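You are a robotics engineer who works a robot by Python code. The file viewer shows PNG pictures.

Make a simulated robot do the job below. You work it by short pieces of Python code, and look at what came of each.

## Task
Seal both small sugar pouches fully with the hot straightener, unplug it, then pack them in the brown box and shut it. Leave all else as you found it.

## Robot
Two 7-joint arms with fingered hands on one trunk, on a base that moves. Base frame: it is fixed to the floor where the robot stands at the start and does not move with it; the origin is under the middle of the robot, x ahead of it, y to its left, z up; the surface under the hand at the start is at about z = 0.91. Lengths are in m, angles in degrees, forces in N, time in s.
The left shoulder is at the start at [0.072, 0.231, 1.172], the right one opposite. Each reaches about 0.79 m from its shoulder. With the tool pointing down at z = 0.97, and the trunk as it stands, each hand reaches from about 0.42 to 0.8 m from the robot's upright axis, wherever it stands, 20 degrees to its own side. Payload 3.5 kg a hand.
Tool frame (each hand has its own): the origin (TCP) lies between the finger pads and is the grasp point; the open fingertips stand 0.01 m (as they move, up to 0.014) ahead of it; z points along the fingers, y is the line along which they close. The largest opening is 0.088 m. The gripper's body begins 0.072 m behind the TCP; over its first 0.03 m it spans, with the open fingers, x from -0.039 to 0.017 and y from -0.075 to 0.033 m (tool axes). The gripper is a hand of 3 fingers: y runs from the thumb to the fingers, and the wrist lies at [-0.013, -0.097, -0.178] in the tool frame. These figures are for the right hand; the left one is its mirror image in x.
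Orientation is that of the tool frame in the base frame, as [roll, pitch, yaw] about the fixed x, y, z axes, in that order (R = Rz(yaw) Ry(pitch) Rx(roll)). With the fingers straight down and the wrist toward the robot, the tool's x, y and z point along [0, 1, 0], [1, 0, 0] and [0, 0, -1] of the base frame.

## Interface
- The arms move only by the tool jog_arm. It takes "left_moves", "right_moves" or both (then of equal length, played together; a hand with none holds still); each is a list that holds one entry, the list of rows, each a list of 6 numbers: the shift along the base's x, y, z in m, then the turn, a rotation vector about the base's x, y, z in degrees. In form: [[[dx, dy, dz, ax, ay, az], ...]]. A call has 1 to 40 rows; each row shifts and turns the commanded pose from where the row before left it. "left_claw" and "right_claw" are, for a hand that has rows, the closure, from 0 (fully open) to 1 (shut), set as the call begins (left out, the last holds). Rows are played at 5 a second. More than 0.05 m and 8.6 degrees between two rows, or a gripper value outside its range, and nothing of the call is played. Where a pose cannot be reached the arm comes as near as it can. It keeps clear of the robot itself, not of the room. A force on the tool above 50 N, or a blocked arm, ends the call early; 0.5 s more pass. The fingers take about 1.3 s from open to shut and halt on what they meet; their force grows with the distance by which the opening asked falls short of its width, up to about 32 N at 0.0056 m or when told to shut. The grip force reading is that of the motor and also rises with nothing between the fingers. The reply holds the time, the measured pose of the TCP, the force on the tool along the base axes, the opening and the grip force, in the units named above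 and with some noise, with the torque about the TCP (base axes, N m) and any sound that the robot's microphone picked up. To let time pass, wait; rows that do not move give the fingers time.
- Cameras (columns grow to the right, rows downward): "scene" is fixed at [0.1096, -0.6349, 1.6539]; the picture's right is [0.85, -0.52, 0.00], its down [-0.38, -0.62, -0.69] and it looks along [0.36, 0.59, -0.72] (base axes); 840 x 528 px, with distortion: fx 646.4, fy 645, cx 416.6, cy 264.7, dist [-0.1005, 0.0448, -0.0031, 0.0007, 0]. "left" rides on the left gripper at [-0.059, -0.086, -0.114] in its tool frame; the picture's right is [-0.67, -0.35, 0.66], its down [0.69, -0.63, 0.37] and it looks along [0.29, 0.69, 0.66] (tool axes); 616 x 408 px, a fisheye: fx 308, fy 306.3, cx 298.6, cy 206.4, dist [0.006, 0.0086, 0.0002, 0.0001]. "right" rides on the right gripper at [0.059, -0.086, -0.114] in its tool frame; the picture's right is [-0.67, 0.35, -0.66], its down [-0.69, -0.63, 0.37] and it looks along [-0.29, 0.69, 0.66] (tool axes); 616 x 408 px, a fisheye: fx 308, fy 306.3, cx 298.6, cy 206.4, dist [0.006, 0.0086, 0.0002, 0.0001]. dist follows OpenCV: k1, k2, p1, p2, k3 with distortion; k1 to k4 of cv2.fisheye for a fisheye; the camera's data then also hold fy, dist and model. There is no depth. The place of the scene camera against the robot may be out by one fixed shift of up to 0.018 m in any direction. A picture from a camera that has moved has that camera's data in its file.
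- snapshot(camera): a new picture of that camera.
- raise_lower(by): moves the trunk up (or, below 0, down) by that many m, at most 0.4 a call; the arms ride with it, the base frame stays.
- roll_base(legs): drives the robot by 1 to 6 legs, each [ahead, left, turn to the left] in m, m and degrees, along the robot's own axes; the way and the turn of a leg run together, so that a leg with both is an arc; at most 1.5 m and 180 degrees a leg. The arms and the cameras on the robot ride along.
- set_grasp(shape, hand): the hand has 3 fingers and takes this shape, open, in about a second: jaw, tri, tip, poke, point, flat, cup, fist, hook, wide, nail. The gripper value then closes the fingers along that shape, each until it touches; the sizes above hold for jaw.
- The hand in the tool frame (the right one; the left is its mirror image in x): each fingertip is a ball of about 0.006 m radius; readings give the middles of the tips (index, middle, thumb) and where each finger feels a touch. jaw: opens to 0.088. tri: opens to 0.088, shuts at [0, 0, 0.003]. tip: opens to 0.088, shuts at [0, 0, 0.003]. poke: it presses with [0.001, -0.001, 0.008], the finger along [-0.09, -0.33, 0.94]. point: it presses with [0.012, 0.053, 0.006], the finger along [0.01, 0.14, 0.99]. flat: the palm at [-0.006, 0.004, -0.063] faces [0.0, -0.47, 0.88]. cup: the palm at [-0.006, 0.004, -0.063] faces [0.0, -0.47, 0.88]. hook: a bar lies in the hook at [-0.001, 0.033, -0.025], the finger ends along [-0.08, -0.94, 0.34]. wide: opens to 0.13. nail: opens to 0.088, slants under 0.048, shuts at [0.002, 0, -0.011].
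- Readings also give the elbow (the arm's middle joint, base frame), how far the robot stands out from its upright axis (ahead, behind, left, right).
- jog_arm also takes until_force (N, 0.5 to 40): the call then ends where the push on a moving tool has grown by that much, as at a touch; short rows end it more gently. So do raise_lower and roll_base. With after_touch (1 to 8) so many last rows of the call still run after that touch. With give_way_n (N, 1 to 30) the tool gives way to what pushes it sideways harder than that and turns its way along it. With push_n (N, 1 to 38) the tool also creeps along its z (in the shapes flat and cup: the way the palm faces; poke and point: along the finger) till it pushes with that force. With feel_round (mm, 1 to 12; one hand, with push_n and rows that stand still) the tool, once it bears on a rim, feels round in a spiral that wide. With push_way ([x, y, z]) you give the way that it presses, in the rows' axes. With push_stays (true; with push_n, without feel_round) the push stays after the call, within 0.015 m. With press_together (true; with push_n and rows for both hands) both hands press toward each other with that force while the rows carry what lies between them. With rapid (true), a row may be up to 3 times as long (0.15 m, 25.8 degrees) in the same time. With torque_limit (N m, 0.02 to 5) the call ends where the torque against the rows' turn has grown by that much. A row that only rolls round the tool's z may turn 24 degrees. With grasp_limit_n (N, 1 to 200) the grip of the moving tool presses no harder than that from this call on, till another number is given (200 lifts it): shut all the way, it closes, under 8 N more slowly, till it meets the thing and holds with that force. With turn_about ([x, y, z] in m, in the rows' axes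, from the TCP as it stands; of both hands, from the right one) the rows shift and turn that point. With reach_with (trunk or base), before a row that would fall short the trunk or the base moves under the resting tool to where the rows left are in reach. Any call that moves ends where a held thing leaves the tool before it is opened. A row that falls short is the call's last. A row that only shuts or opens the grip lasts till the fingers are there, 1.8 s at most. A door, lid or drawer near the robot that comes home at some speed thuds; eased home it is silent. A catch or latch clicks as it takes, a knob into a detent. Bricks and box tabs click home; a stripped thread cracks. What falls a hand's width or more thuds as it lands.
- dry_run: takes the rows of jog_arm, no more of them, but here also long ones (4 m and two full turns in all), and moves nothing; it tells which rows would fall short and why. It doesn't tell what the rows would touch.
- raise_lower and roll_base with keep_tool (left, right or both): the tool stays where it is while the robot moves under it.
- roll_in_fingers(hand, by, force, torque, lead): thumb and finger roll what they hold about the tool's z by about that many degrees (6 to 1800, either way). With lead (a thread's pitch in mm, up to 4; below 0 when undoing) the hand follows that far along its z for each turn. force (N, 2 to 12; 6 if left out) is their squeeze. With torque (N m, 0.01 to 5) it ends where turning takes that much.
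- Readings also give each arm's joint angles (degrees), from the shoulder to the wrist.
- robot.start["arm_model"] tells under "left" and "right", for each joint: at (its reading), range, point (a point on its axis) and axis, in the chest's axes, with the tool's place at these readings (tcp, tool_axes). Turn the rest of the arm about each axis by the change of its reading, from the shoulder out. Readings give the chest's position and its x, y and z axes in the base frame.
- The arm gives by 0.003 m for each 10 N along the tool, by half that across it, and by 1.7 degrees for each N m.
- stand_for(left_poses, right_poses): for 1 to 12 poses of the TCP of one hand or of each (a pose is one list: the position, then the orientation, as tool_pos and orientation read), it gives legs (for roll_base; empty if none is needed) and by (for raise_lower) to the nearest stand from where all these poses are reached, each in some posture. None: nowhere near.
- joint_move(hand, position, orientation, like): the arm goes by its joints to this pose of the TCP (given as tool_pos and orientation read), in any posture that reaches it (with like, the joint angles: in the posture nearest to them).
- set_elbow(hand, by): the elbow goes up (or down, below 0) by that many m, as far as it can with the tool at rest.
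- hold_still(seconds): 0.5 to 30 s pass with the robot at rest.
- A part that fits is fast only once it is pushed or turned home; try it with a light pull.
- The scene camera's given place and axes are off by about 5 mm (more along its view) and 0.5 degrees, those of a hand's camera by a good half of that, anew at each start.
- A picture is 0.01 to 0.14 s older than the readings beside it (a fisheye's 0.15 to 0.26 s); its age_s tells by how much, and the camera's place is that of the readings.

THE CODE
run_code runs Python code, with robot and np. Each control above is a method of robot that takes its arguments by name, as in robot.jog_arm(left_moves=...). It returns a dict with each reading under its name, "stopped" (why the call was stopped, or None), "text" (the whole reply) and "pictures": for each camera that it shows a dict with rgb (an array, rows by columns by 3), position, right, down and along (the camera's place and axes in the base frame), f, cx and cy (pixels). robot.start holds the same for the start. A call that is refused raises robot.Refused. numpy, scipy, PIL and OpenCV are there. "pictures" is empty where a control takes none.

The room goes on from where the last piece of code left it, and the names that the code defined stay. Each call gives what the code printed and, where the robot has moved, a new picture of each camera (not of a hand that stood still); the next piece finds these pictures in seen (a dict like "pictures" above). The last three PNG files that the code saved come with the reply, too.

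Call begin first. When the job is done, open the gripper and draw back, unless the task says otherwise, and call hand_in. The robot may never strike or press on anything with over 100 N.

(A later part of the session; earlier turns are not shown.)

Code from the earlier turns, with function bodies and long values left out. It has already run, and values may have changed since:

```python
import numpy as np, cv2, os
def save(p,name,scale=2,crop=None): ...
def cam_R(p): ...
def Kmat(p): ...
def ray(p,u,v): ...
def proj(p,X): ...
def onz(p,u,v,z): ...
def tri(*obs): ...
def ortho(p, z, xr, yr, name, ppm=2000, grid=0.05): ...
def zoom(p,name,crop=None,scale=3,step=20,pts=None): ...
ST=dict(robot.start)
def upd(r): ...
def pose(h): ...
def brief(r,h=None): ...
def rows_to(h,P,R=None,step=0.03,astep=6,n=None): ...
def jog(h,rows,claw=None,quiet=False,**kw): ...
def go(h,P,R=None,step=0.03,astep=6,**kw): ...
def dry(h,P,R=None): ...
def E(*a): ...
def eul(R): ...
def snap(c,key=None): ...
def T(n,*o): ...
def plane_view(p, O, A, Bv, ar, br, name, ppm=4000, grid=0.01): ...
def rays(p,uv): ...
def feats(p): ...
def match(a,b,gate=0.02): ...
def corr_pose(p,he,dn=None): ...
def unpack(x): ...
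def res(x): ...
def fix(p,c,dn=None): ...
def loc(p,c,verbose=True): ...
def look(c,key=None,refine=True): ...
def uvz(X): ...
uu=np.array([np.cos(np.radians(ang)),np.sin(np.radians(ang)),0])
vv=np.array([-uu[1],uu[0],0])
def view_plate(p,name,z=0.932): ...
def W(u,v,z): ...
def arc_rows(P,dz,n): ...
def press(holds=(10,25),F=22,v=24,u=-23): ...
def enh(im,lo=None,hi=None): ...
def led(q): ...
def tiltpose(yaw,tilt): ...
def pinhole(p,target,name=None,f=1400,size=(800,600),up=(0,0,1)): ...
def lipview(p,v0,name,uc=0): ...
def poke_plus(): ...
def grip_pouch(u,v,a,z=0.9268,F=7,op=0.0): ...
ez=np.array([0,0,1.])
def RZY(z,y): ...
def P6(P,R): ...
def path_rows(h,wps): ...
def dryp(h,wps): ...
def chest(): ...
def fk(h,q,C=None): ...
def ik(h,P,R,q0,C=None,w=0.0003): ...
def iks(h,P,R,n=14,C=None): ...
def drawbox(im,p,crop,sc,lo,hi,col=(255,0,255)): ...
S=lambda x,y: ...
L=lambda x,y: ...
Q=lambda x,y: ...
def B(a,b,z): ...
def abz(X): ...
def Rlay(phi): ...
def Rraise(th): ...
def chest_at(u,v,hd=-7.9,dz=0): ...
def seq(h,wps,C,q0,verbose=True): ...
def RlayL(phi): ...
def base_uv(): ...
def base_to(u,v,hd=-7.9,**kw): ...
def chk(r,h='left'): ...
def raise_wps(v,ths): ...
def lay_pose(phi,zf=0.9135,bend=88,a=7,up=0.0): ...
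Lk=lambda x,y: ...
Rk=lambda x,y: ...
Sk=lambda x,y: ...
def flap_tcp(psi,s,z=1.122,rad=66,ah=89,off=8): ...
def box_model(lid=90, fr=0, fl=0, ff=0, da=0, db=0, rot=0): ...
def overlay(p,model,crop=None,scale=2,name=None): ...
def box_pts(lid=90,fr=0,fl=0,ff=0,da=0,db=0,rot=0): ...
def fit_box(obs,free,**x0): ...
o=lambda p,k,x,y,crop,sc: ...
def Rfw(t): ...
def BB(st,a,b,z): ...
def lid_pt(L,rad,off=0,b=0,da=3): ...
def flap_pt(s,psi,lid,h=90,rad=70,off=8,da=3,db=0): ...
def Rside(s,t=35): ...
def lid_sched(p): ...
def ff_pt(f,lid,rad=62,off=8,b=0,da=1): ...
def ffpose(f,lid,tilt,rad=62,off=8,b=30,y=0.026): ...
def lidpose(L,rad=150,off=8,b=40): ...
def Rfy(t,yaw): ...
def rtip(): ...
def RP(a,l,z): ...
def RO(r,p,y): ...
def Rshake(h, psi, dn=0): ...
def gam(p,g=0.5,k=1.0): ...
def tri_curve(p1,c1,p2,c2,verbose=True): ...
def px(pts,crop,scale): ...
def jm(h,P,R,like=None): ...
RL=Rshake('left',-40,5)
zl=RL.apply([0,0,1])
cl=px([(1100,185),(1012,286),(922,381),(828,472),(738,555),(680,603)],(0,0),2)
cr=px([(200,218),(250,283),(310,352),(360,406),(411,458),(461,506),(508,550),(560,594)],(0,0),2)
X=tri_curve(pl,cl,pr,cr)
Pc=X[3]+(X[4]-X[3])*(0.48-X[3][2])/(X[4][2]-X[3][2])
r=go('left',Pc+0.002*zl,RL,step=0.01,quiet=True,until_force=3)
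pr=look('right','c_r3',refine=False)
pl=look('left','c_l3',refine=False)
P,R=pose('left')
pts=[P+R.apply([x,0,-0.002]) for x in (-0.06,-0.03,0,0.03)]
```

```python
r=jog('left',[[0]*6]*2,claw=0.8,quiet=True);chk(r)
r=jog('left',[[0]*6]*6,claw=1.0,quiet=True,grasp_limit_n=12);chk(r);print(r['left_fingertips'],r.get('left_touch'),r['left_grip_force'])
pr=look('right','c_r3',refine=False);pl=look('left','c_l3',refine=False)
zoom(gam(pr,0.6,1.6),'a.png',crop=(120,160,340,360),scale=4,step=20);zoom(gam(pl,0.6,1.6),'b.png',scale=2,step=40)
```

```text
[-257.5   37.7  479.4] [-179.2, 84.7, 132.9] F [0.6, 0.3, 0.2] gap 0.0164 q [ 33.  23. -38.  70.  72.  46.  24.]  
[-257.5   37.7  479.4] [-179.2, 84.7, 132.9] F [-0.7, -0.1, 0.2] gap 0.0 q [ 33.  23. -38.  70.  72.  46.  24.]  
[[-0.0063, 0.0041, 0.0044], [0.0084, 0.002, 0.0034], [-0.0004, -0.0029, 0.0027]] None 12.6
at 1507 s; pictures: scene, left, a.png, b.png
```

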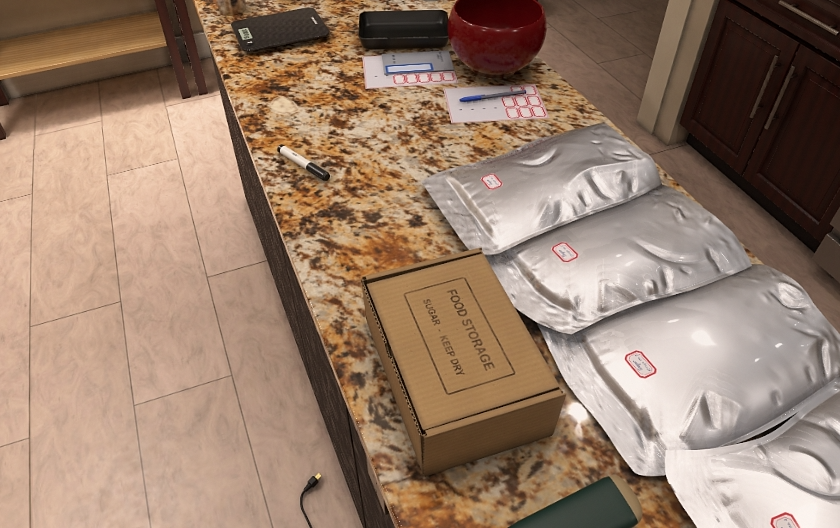

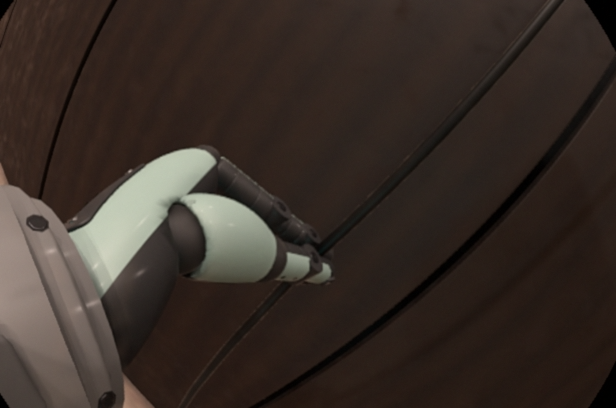

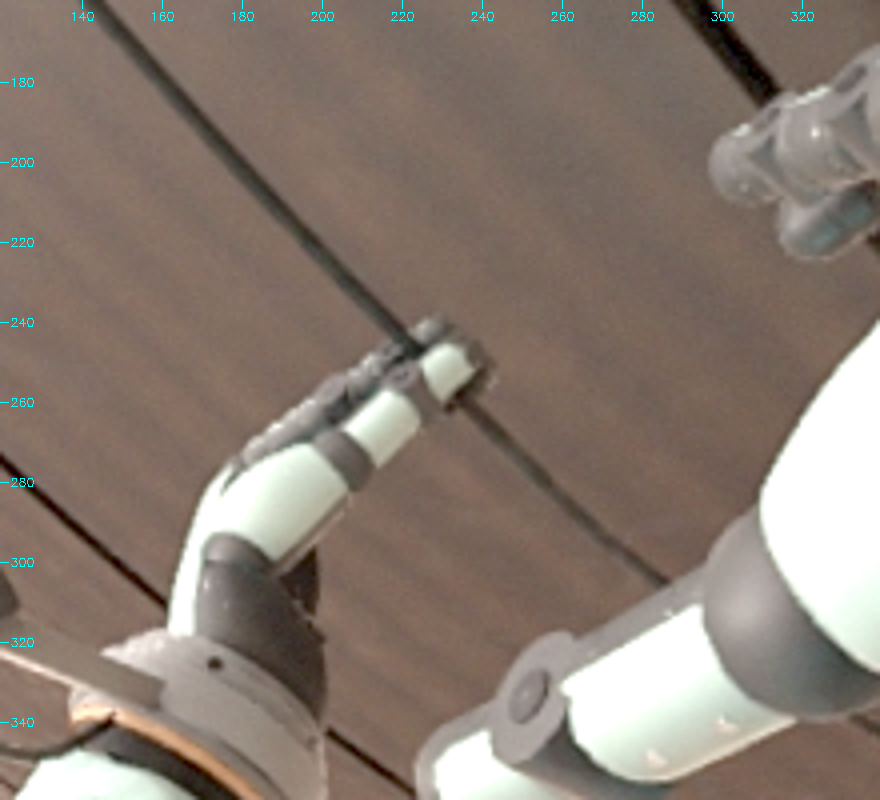

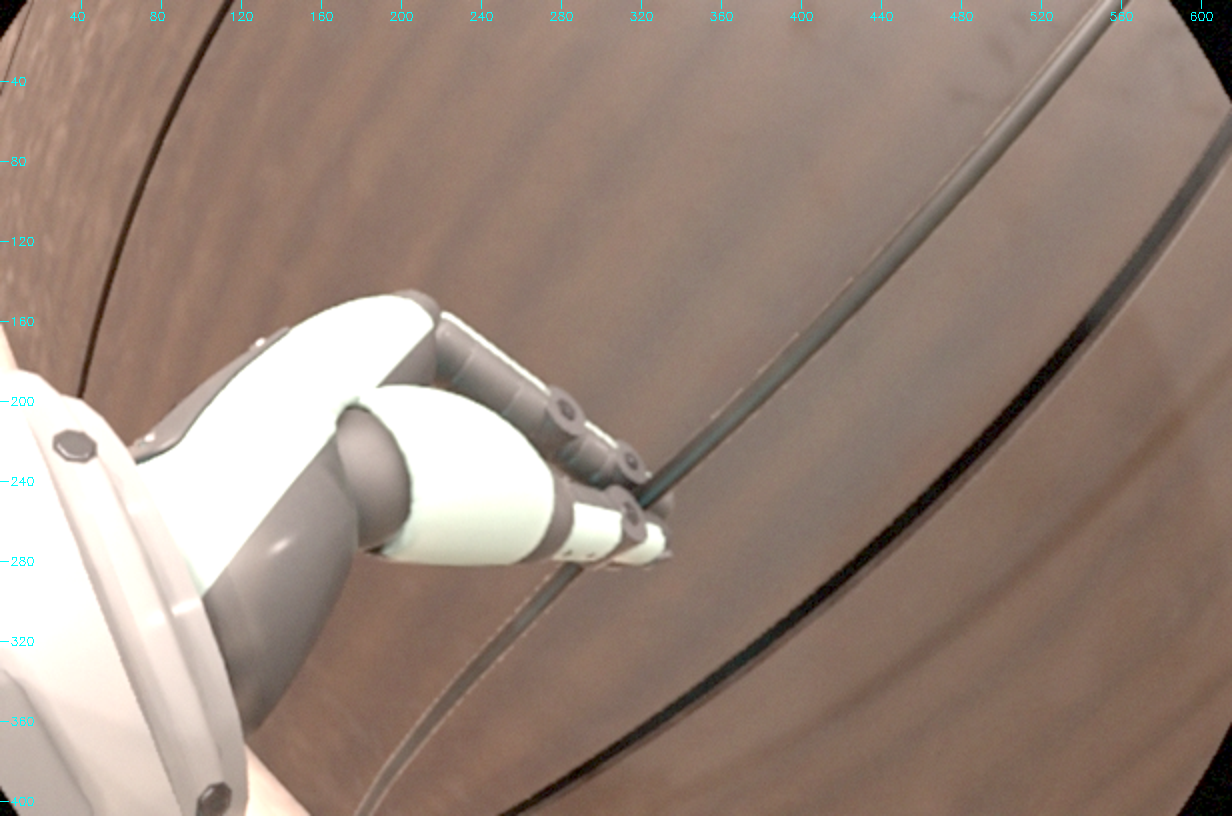

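```python
P,R=pose('left')
r=go('left',P+0.05*ez-0.04*uu,RL,step=0.008,quiet=True,until_force=3);chk(r);print(r['left_fingertips'],r.get('left_touch'))
pr=look('right','c_r4',refine=False);pl=look('left','c_l4',refine=False)
zoom(gam(pr,0.6,1.6),'a.png',scale=2,step=40);zoom(gam(pl,0.6,1.6),'b.png',scale=2,step=40)
```

```text
[-298.5   38.8  530.6] [-179.3, 85.0, 132.9] F [-0.3, 0.2, -1.4] gap 0.0 q [ 22.  26. -33.  91.  83.  43.   7.]  
[[-0.0032, 0.0041, 0.0039], [0.0114, 0.0013, 0.0038], [0.0014, -0.0029, 0.0029]] None
at 1510 s; pictures: scene, left, a.png, b.png
```

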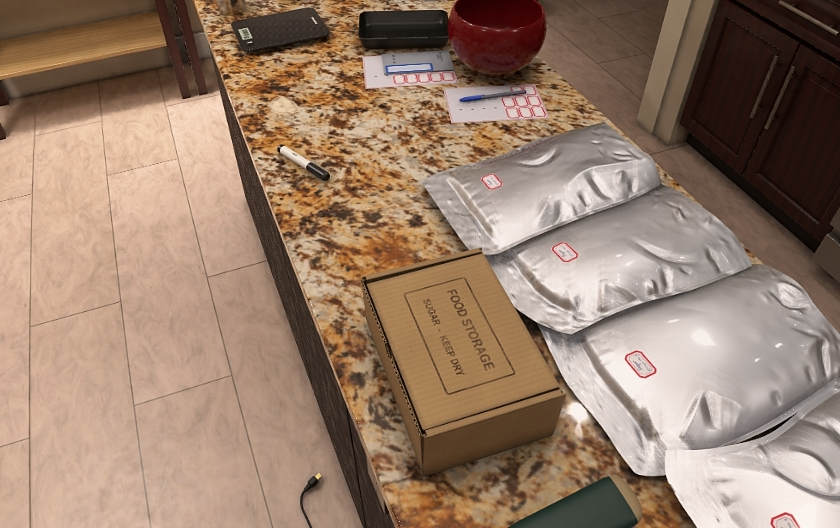

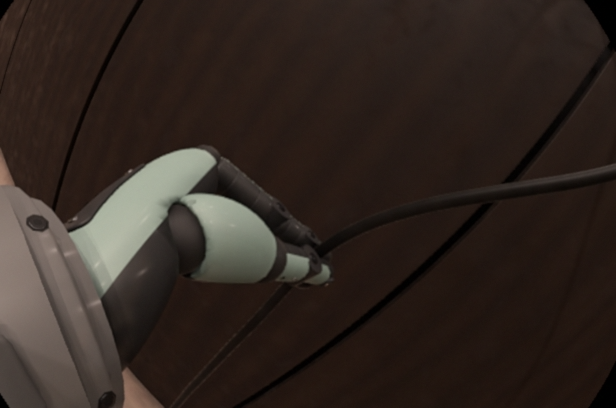

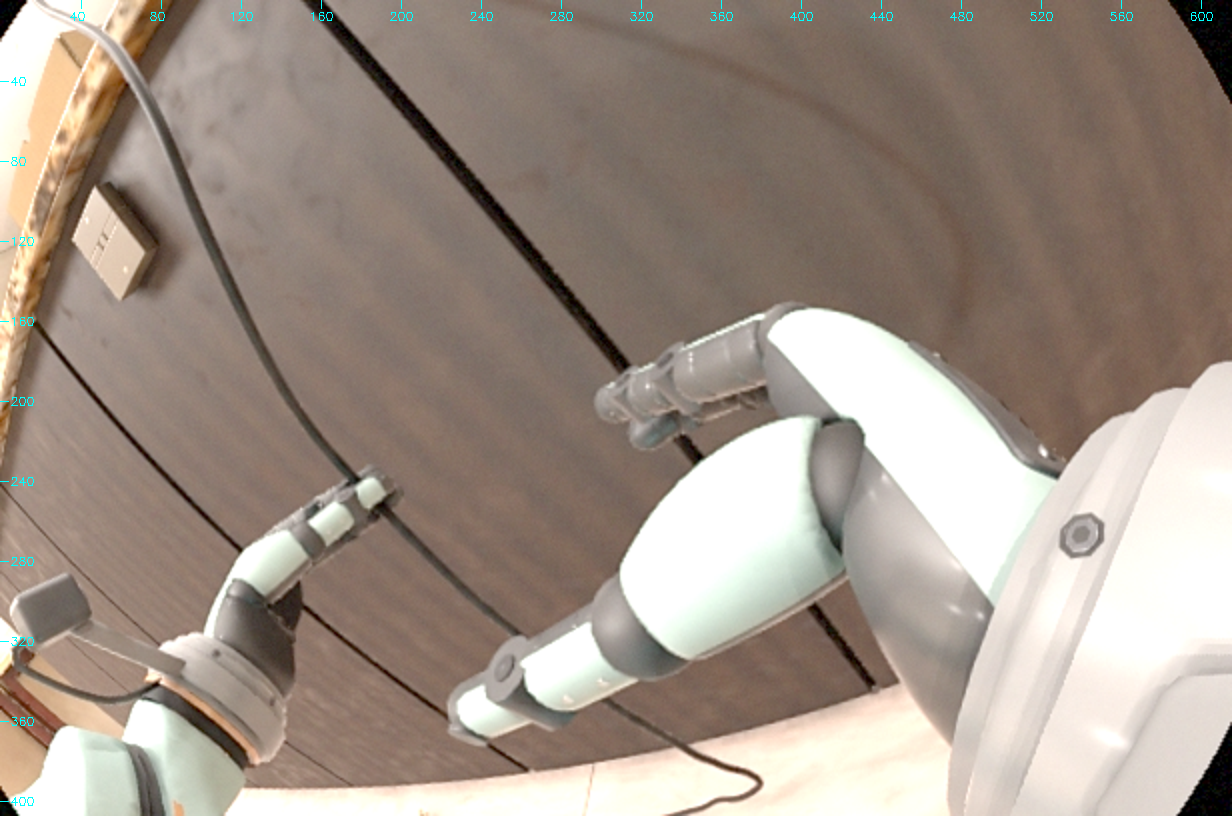

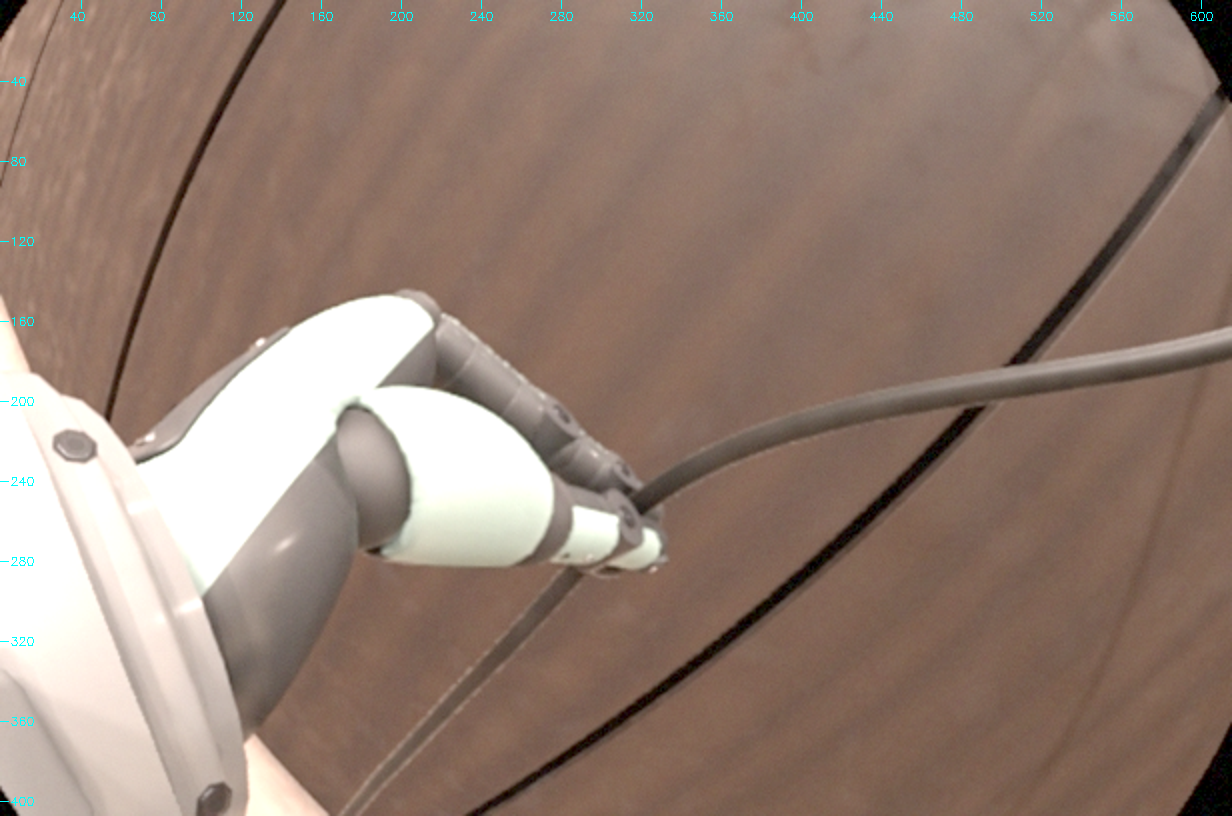

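```python
def Rroll(h,psi,dn,roll):
    a=np.radians(psi);d=np.radians(dn);q=np.radians(roll)
    f=np.cos(a)*uu+np.sin(a)*vv;l=-np.sin(a)*uu+np.cos(a)*vv
    z=np.cos(d)*f-np.sin(d)*ez;up=np.sin(d)*f+np.cos(d)*ez
    return RZY(z,np.cos(q)*(l if h=='left' else -l)+np.sin(q)*up)
wl=[(W(-320,130,0.58),Rroll('left',-30,10,20)),(W(-340,230,0.67),Rroll('left',-15,15,45)),(W(-350,300,0.80),Rroll('left',-5,25,70)),(W(-350,310,0.95),Rroll('left',0,40,90)),(W(-350,280,1.07),Rroll('left',0,55,90))]
EX=W(-255,26,0.92)
print([round(np.linalg.norm(P-EX),3) for P,R in wl])
dryp('left',wl);
seq('left',wl,chest(),ST['left_joint angles']);
ref_s=look('scene','ref_s')
```

```text
[np.float64(0.361), np.float64(0.334), np.float64(0.314), np.float64(0.301), np.float64(0.31)]
every row is in reach
left fingertips at the last pose, as now bent (base frame): [[0.088, -0.19, 1.068], [0.087, -0.176, 1.066], [0.082, -0.185, 1.065]]
[ 13.  32. -24. 103.  78.  46.  -9.] err 0.000 elbow [-760.  279.  656.] wrist [-522.  146.  566.]
[  2.  40.  -8. 118.  83.  45. -32.] err 0.000 elbow [-805.  323.  694.] wrist [-541.  222.  641.]
[-16.  70.  17. 133. 114.  49. -59.] err 0.000 elbow [-806.  418.  846.] wrist [-553.  296.  789.]
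[-62.  81.  83. 134. 160.  28. -73.] err 0.171 elbow [-822.  416. 1006.] wrist [-550.  329.  968.]
[-62.  94. 123. 118.  98. -63.  57.] err 0.001 elbow [-755.  418. 1030.] wrist [-531.  293. 1160.]
at 1510 s; pictures: scene
```

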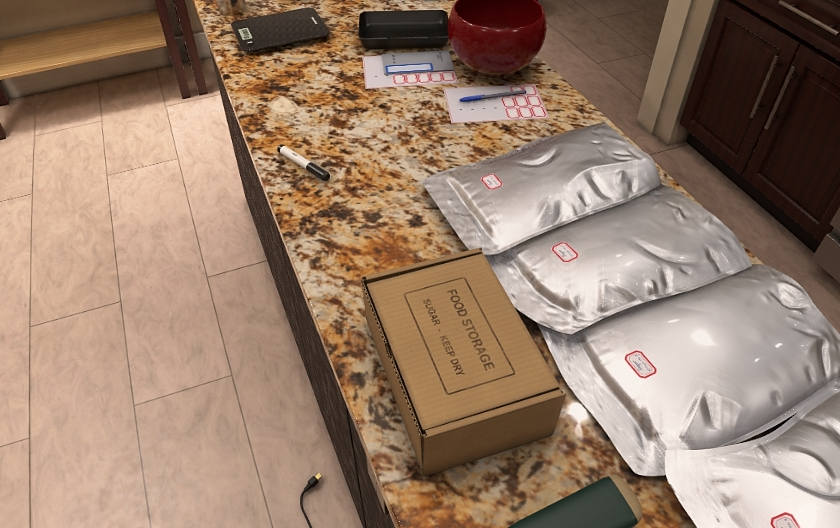

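```python
r=go('right',W(-420,-260,0.56),Rshake('right',75,5),quiet=True);chk(r,'right')
for P,R in wl[:2]:
    r=go('left',P,R,step=0.012,astep=4,quiet=True);
    if not chk(r): break
pr=look('right','c_r4',refine=False);pl=look('left','c_l4',refine=False)
zoom(gam(pr,0.6,1.4),'a.png',scale=1.6,step=40);zoom(gam(pl,0.6,1.4),'b.png',scale=1.6,step=40)
```

```text
[-419.9 -259.8  560.3] [178.0, -84.7, 69.0] F [0.6, 0.8, 0.6] gap 0.0823 q [  8.  43. -28. 106.  14.  20.  89.]  
[-320.2  129.6  579. ] [117.2, 67.7, 77.5] F [0.2, -0.2, -0.4] gap 0.0 q [ 13.  33. -24. 102.  78.  46.  -8.]  
[-341.2  229.1  670.2] [110.9, 43.3, 81.6] F [-1.2, 0.5, -0.3] gap 0.0 q [  2.  42.  -9. 118.  84.  47. -32.]
at 1517 s; pictures: scene, right, left, a.png, b.png
```

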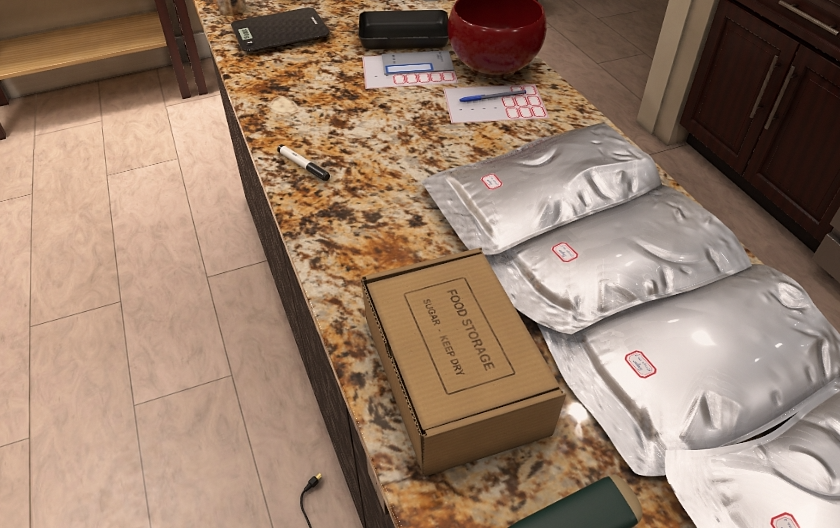

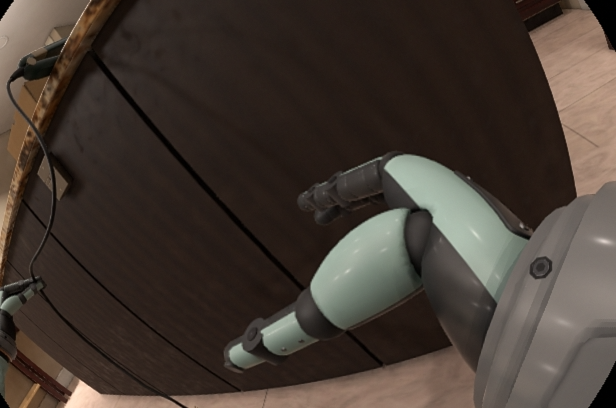

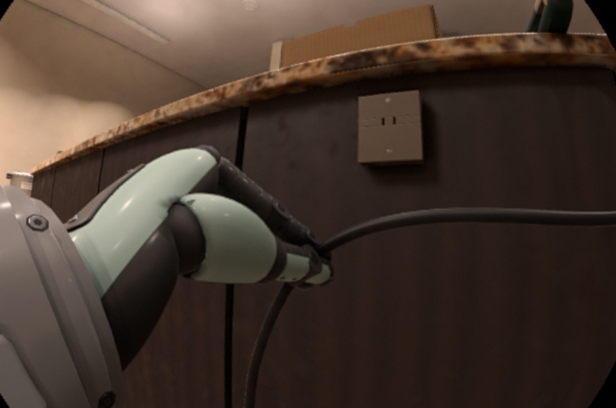

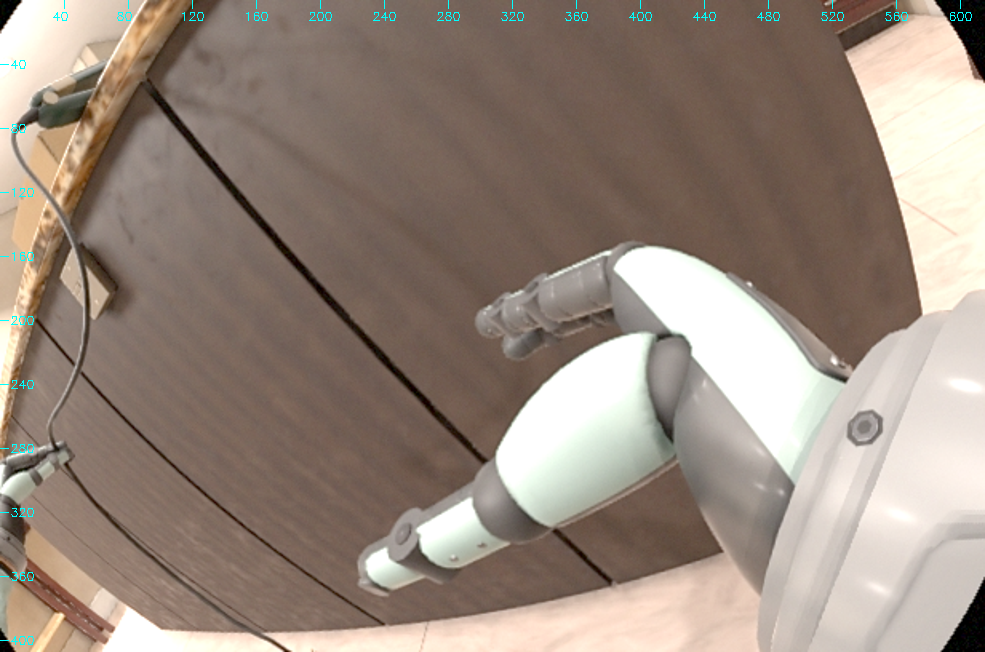

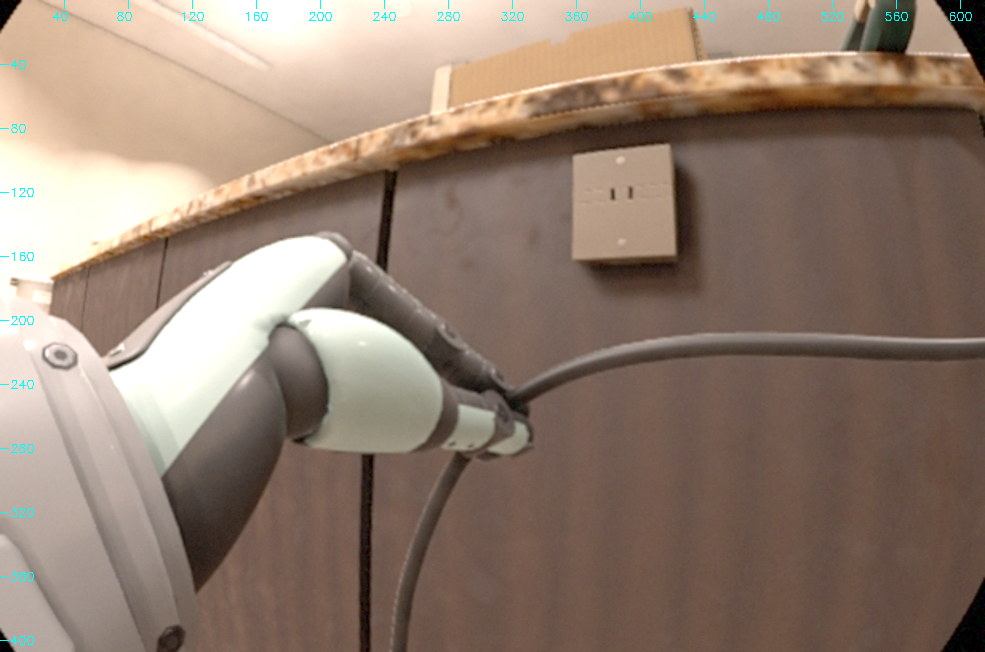

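```python
r=base_to(-975,130,-7.9,keep_tool='left');chk(r);chk(r,'right')
wl=[(W(-350,300,0.80),Rroll('left',-5,15,70)),(W(-350,310,0.95),Rroll('left',0,20,90)),(W(-350,270,1.08),Rroll('left',0,25,90)),(W(-350,230,1.15),Rroll('left',0,25,90))]
print([round(np.linalg.norm(P-EX),3) for P,R in wl])
dryp('left',wl);
seq('left',wl,chest(),ST['left_joint angles']);
```

```text
base [-977.2  132.2   -8.1] None []
[-340.4  232.5  671.5] [110.8, 43.4, 81.3] F [-0.1, 0.3, -0.7] gap 0.0 q [ 30.   9. -26. 101.  78.  53. -62.]  
[-514.2  -20.   560.9] [177.7, -84.9, 69.2] F [-0.3, -0.3, -0.6] gap 0.0823 q [  8.  43. -28. 106.  14.  20.  89.]  
[np.float64(0.314), np.float64(0.301), np.float64(0.307), np.float64(0.322)]
every row is in reach
left fingertips at the last pose, as now bent (base frame): [[0.081, -0.239, 1.151], [0.081, -0.225, 1.147], [0.077, -0.234, 1.145]]
[  33.   25.  -21.  123.  101.   56. -104.] err 0.000 elbow [-748.  471.  644.] wrist [-548.  296.  754.]
[  57.   49.  -19.  137.  135.   82. -146.] err 0.000 elbow [-632.  547.  760.] wrist [-550.  323.  920.]
[  90.   50.  -22.  130.  147.  109. -165.] err 0.000 elbow [-543.  503.  883.] wrist [-552.  283. 1067.]
[ 107.   47.  -28.  119.  148.  116. -168.] err 0.000 elbow [-521.  462.  955.] wrist [-552.  243. 1137.]
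at 1523 s; pictures: scene, right
```

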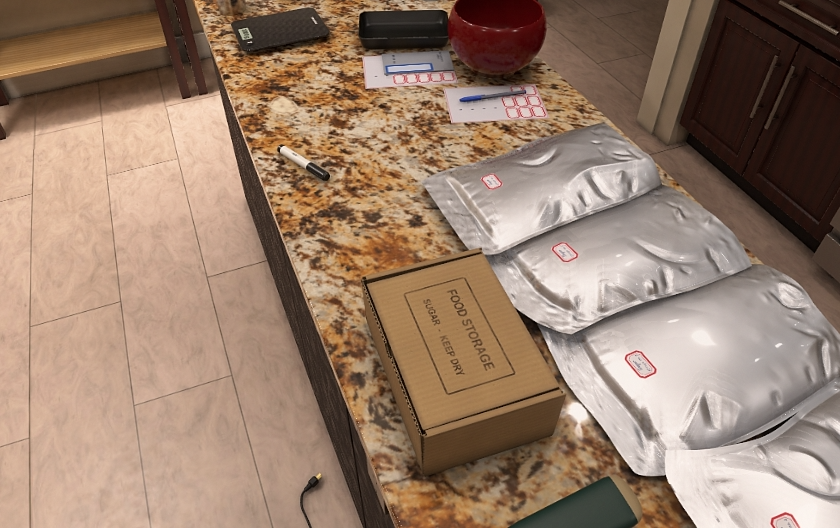

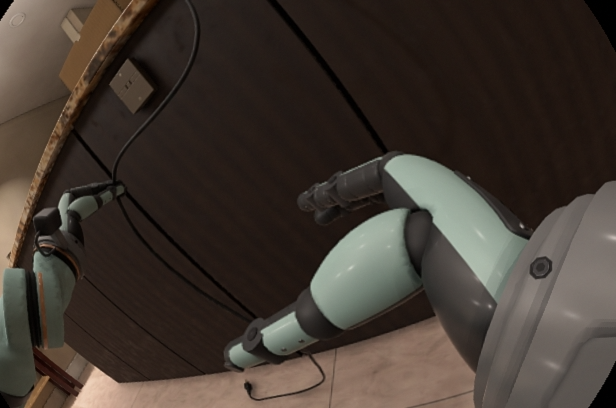

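```python
wl=[(W(-350,300,0.80),Rroll('left',-8,10,65)),(W(-350,310,0.95),Rroll('left',-8,0,80)),(W(-350,270,1.08),Rroll('left',-8,-5,80)),(W(-350,230,1.15),Rroll('left',-8,-5,80))]
dryp('left',wl);
seq('left',wl,chest(),ST['left_joint angles']);
for P,R in wl[:2]:
    r=go('left',P,R,step=0.012,astep=4,quiet=True);
    if not chk(r): break
pr=look('right','c_r4',refine=False);pl=look('left','c_l4',refine=False)
```

```text
every row is in reach
left fingertips at the last pose, as now bent (base frame): [[0.079, -0.238, 1.154], [0.083, -0.226, 1.147], [0.079, -0.236, 1.146]]
[ 31.  22. -19. 121.  93.  49. -90.] err 0.000 elbow [-760.  457.  637.] wrist [-544.  298.  739.]
[  45.   38.  -16.  130.  111.   52. -109.] err 0.000 elbow [-679.  518.  697.] wrist [-527.  330.  852.]
[  69.   38.  -18.  129.  123.   65. -128.] err 0.000 elbow [-582.  484.  766.] wrist [-518.  289.  967.]
[  84.   34.  -20.  123.  127.   73. -139.] err 0.000 elbow [-535.  439.  822.] wrist [-518.  249. 1037.]
[-350.   299.2  798.6] [100.9, 24.5, 78.8] F [0.6, -0.7, -0.4] gap 0.0 q [ 31.  20. -18. 121.  93.  47. -90.]  
[-348.9  310.2  951. ] [90.1, 10.3, 74.0] F [0.7, 0.1, -0.5] gap 0.0 q [  45.   36.  -13.  130.  114.   49. -111.]
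at 1529 s; pictures: scene, left
```

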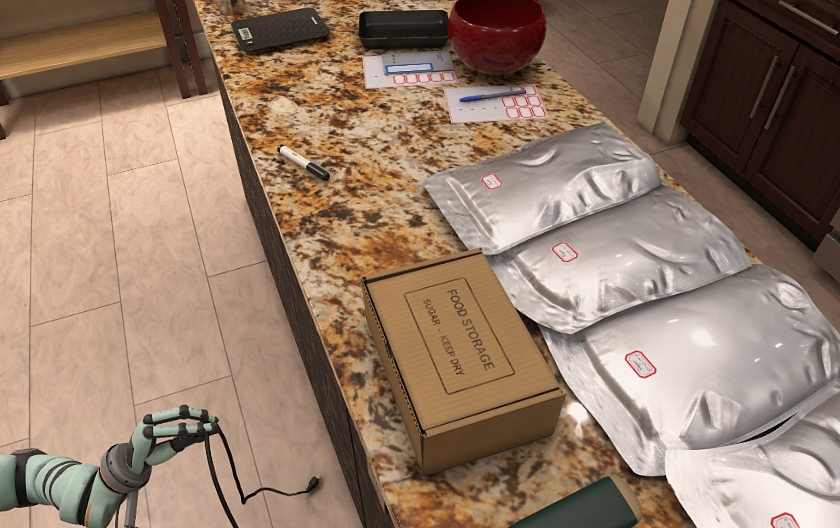

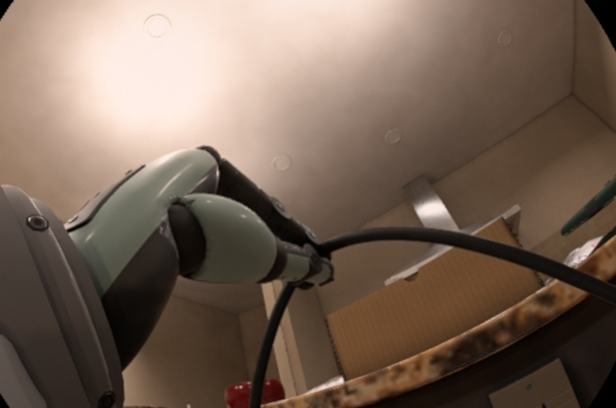

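```python
for P,R in wl[2:]:
    r=go('left',P,R,step=0.012,astep=4,quiet=True);
    if not chk(r): break
r=robot.hold_still(seconds=2);upd(r);print(r.get('left_mean force'))
pr=look('right','c_r5',refine=False);pl=look('left','c_l5',refine=False);ps=look('scene','c_s5')
zoom(gam(pr,0.6,1.4),'a.png',scale=2,step=40);zoom(ps,'b.png',crop=(120,260,420,528),scale=3,step=20)
```

```text
[-351.1  270.5 1079.3] [84.8, 10.1, 73.4] F [0.4, 0.3, -1.0] gap 0.0 q [  68.   35.  -15.  129.  125.   63. -131.]  
[-349.6  227.9 1149.8] [85.0, 9.9, 73.0] F [-0.5, 0.1, -2.3] gap 0.0 q [  84.   32.  -18.  123.  128.   72. -141.]  
[0.17, 0.23, -1.06]
at 1538 s; pictures: scene, left, a.png, b.png
```

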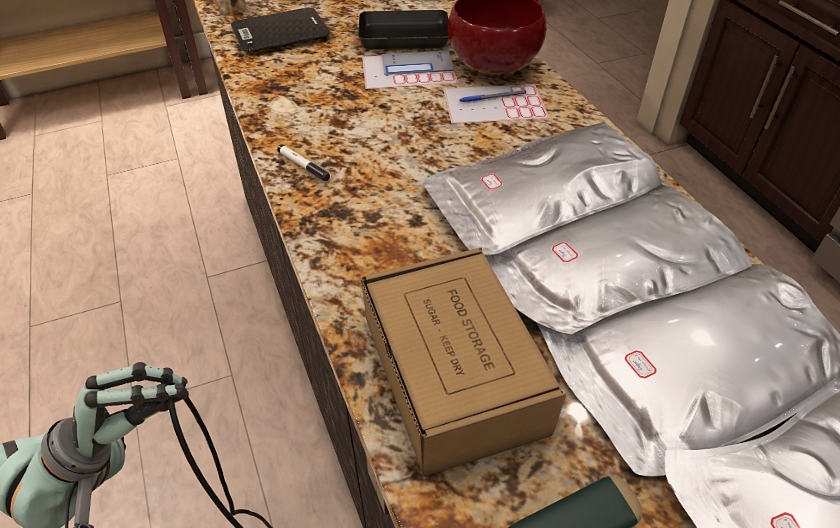

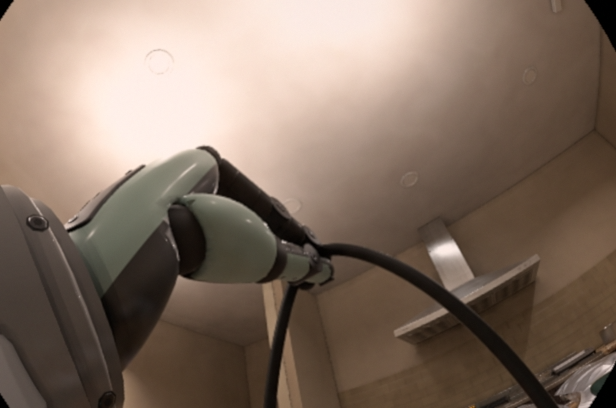

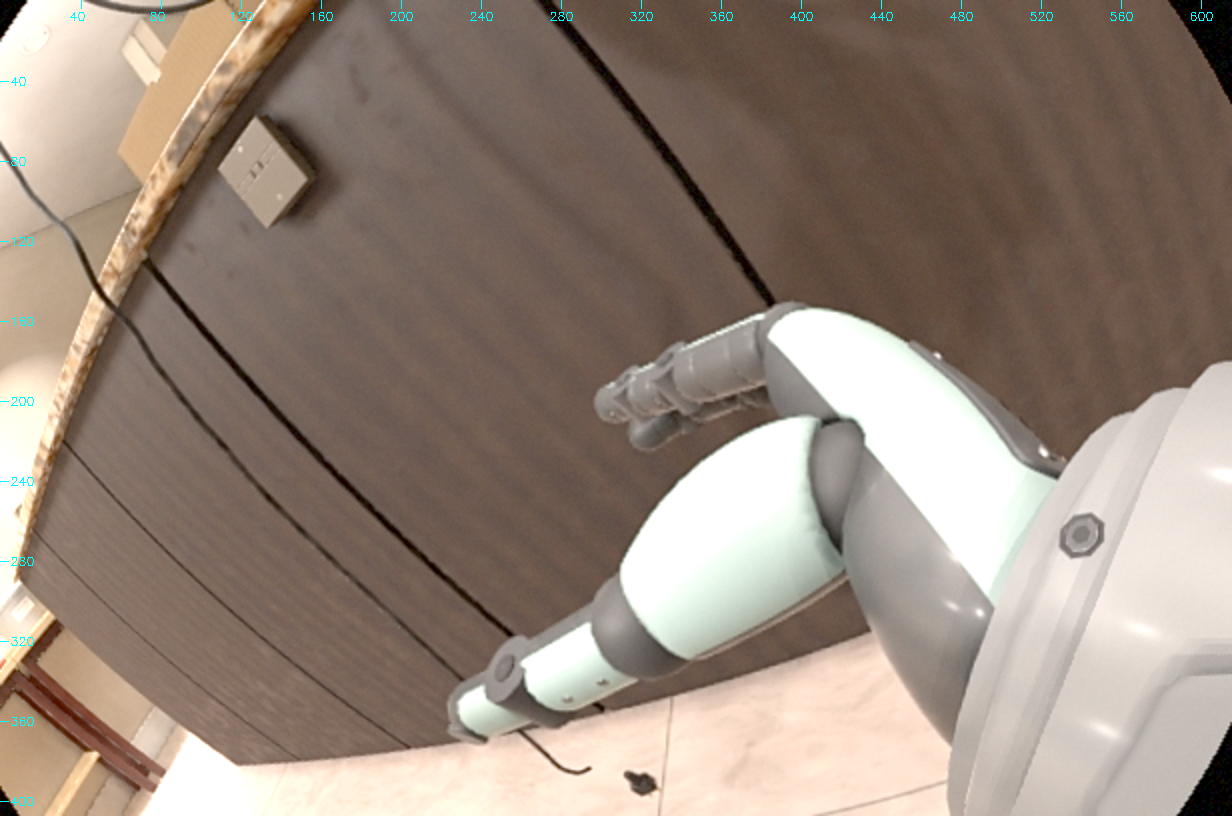

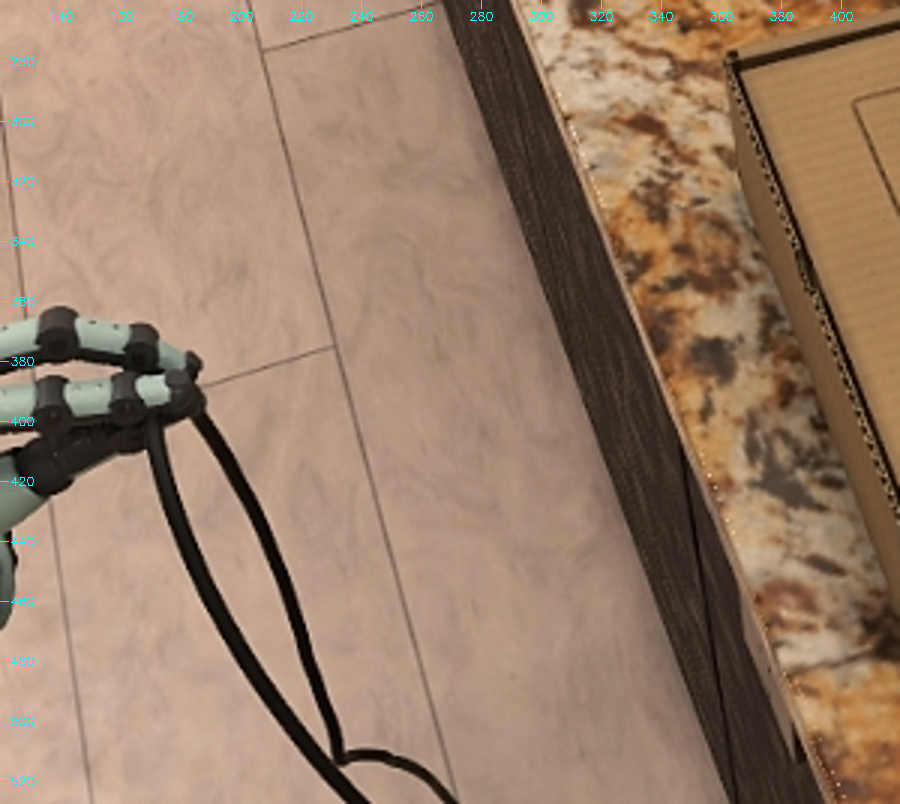

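```python
zoom(pr,'a.png',crop=(240,345,350,408),scale=9,step=10)
r=robot.hold_still(seconds=2);upd(r);print(r.get('left_mean force'))
r=go('right',W(-480,40,0.50),Rshake('right',65,40),quiet=True);chk(r,'right')
pr=look('right','c_r6',refine=False)
zoom(gam(pr,0.8,1.2),'b.png',scale=2,step=40)
```

```text
[0.02, 0.1, -1.13]
[-480.6   39.1  499.5] [-179.6, -50.2, 56.7] F [0.6, -0.6, -0.1] gap 0.0823 q [ 10.  16. -21. 112.   6. -38.  85.]
at 1546 s; pictures: scene, right, a.png, b.png
```

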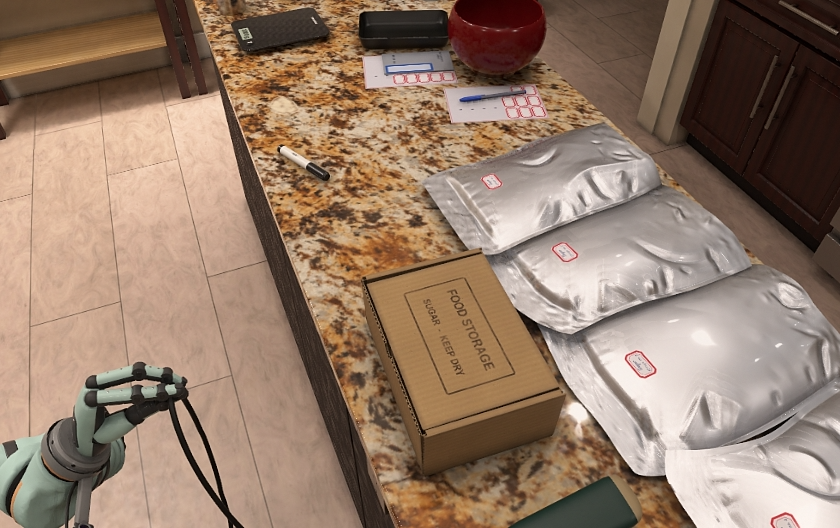

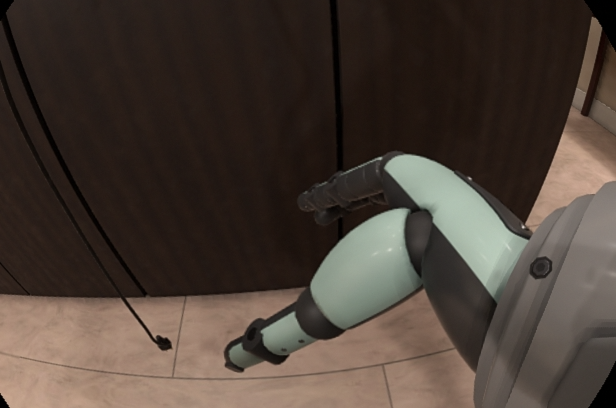

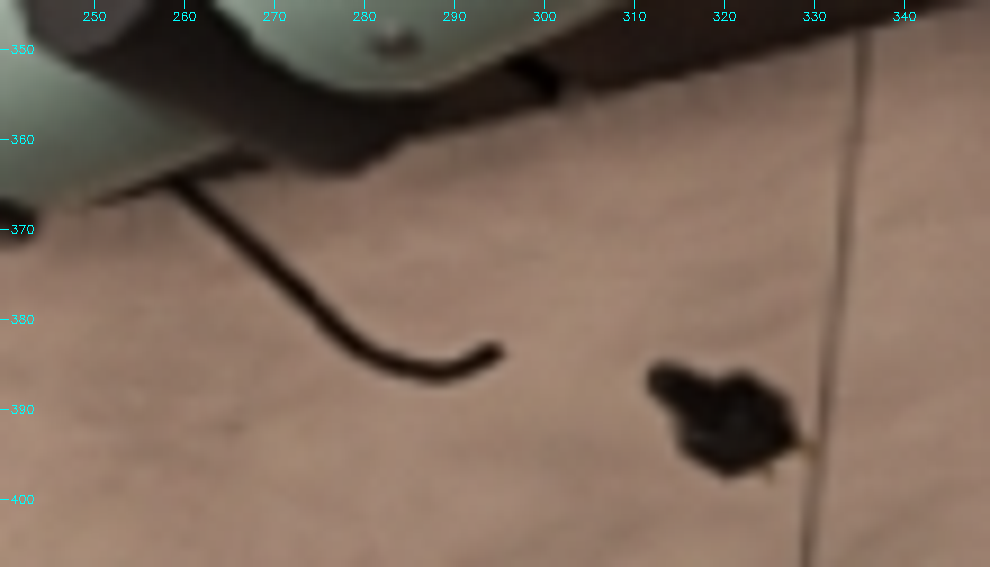

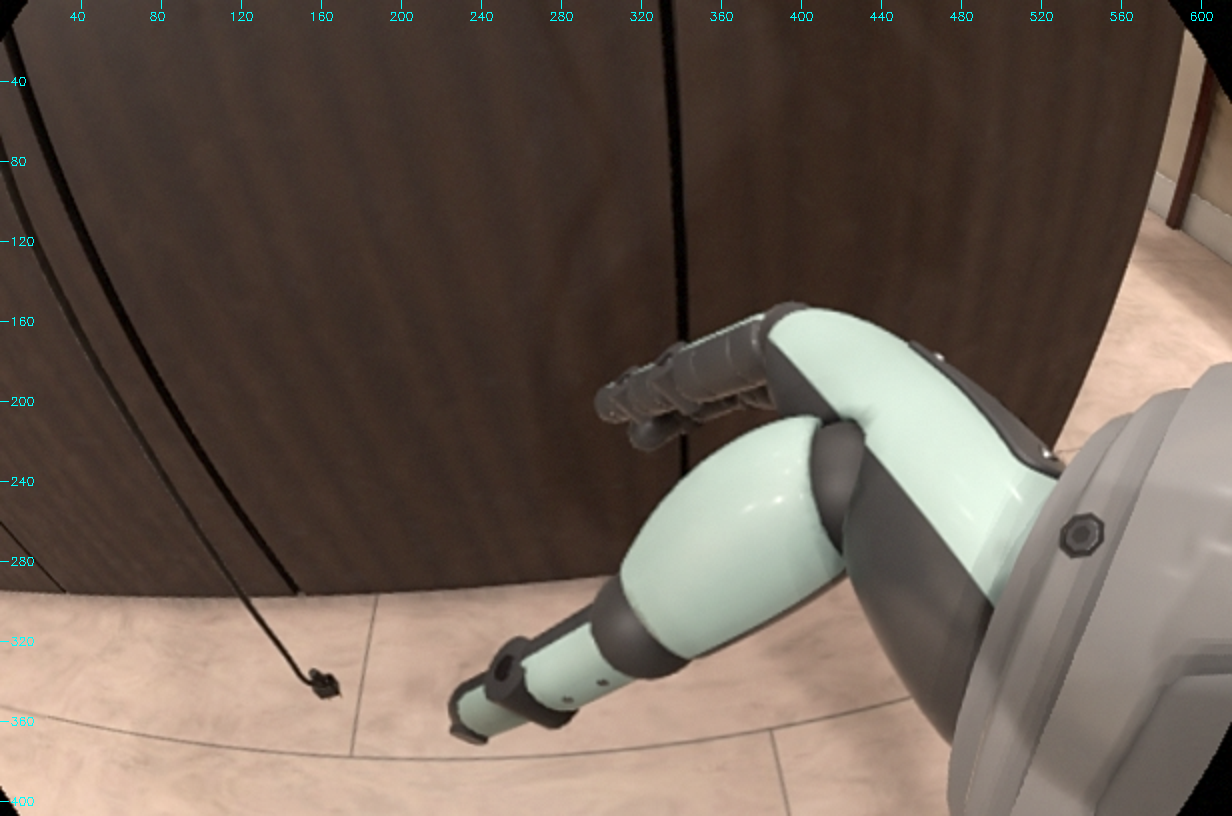

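```python
RR=Rshake('right',55,5);zr=RR.apply([0,0,1])
r=base_to(-960,240,-7.9,keep_tool='left');chk(r);chk(r,'right')
r=go('right',W(-430,140,0.58),RR,claw=0.2,quiet=True);chk(r,'right')
r=robot.hold_still(seconds=4);upd(r);print(r.get('left_mean force'))
p1=look('right','c_r7',refine=False)
r=robot.hold_still(seconds=0.7);upd(r)
p2=look('right','c_r8',refine=False)
zoom(gam(p1,0.6,1.4),'a.png',scale=2,step=40);zoom(gam(p2,0.6,1.4),'b.png',scale=2,step=40)
```

```text
base [-958.1  237.6   -7.9] None []
[-350.2  227.7 1150.4] [84.9, 9.9, 73.1] F [-0.4, 0.0, -0.3] gap 0.0 q [  92.   16.  -28.  114.  112.   78. -145.]  
[-464.2  148.   501.3] [-179.7, -50.1, 57.0] F [-1.5, 0.4, -0.2] gap 0.0823 q [ 10.  16. -21. 112.   6. -38.  85.]  
[-430.3  139.3  579.9] [-178.3, -85.1, 45.4] F [-0.1, 0.6, -0.1] gap 0.0744 q [  8.   8. -14. 107.   4.  -1.  86.]  
[0.07, 0.08, -0.99]
at 1560 s; pictures: scene, right, a.png, b.png
```

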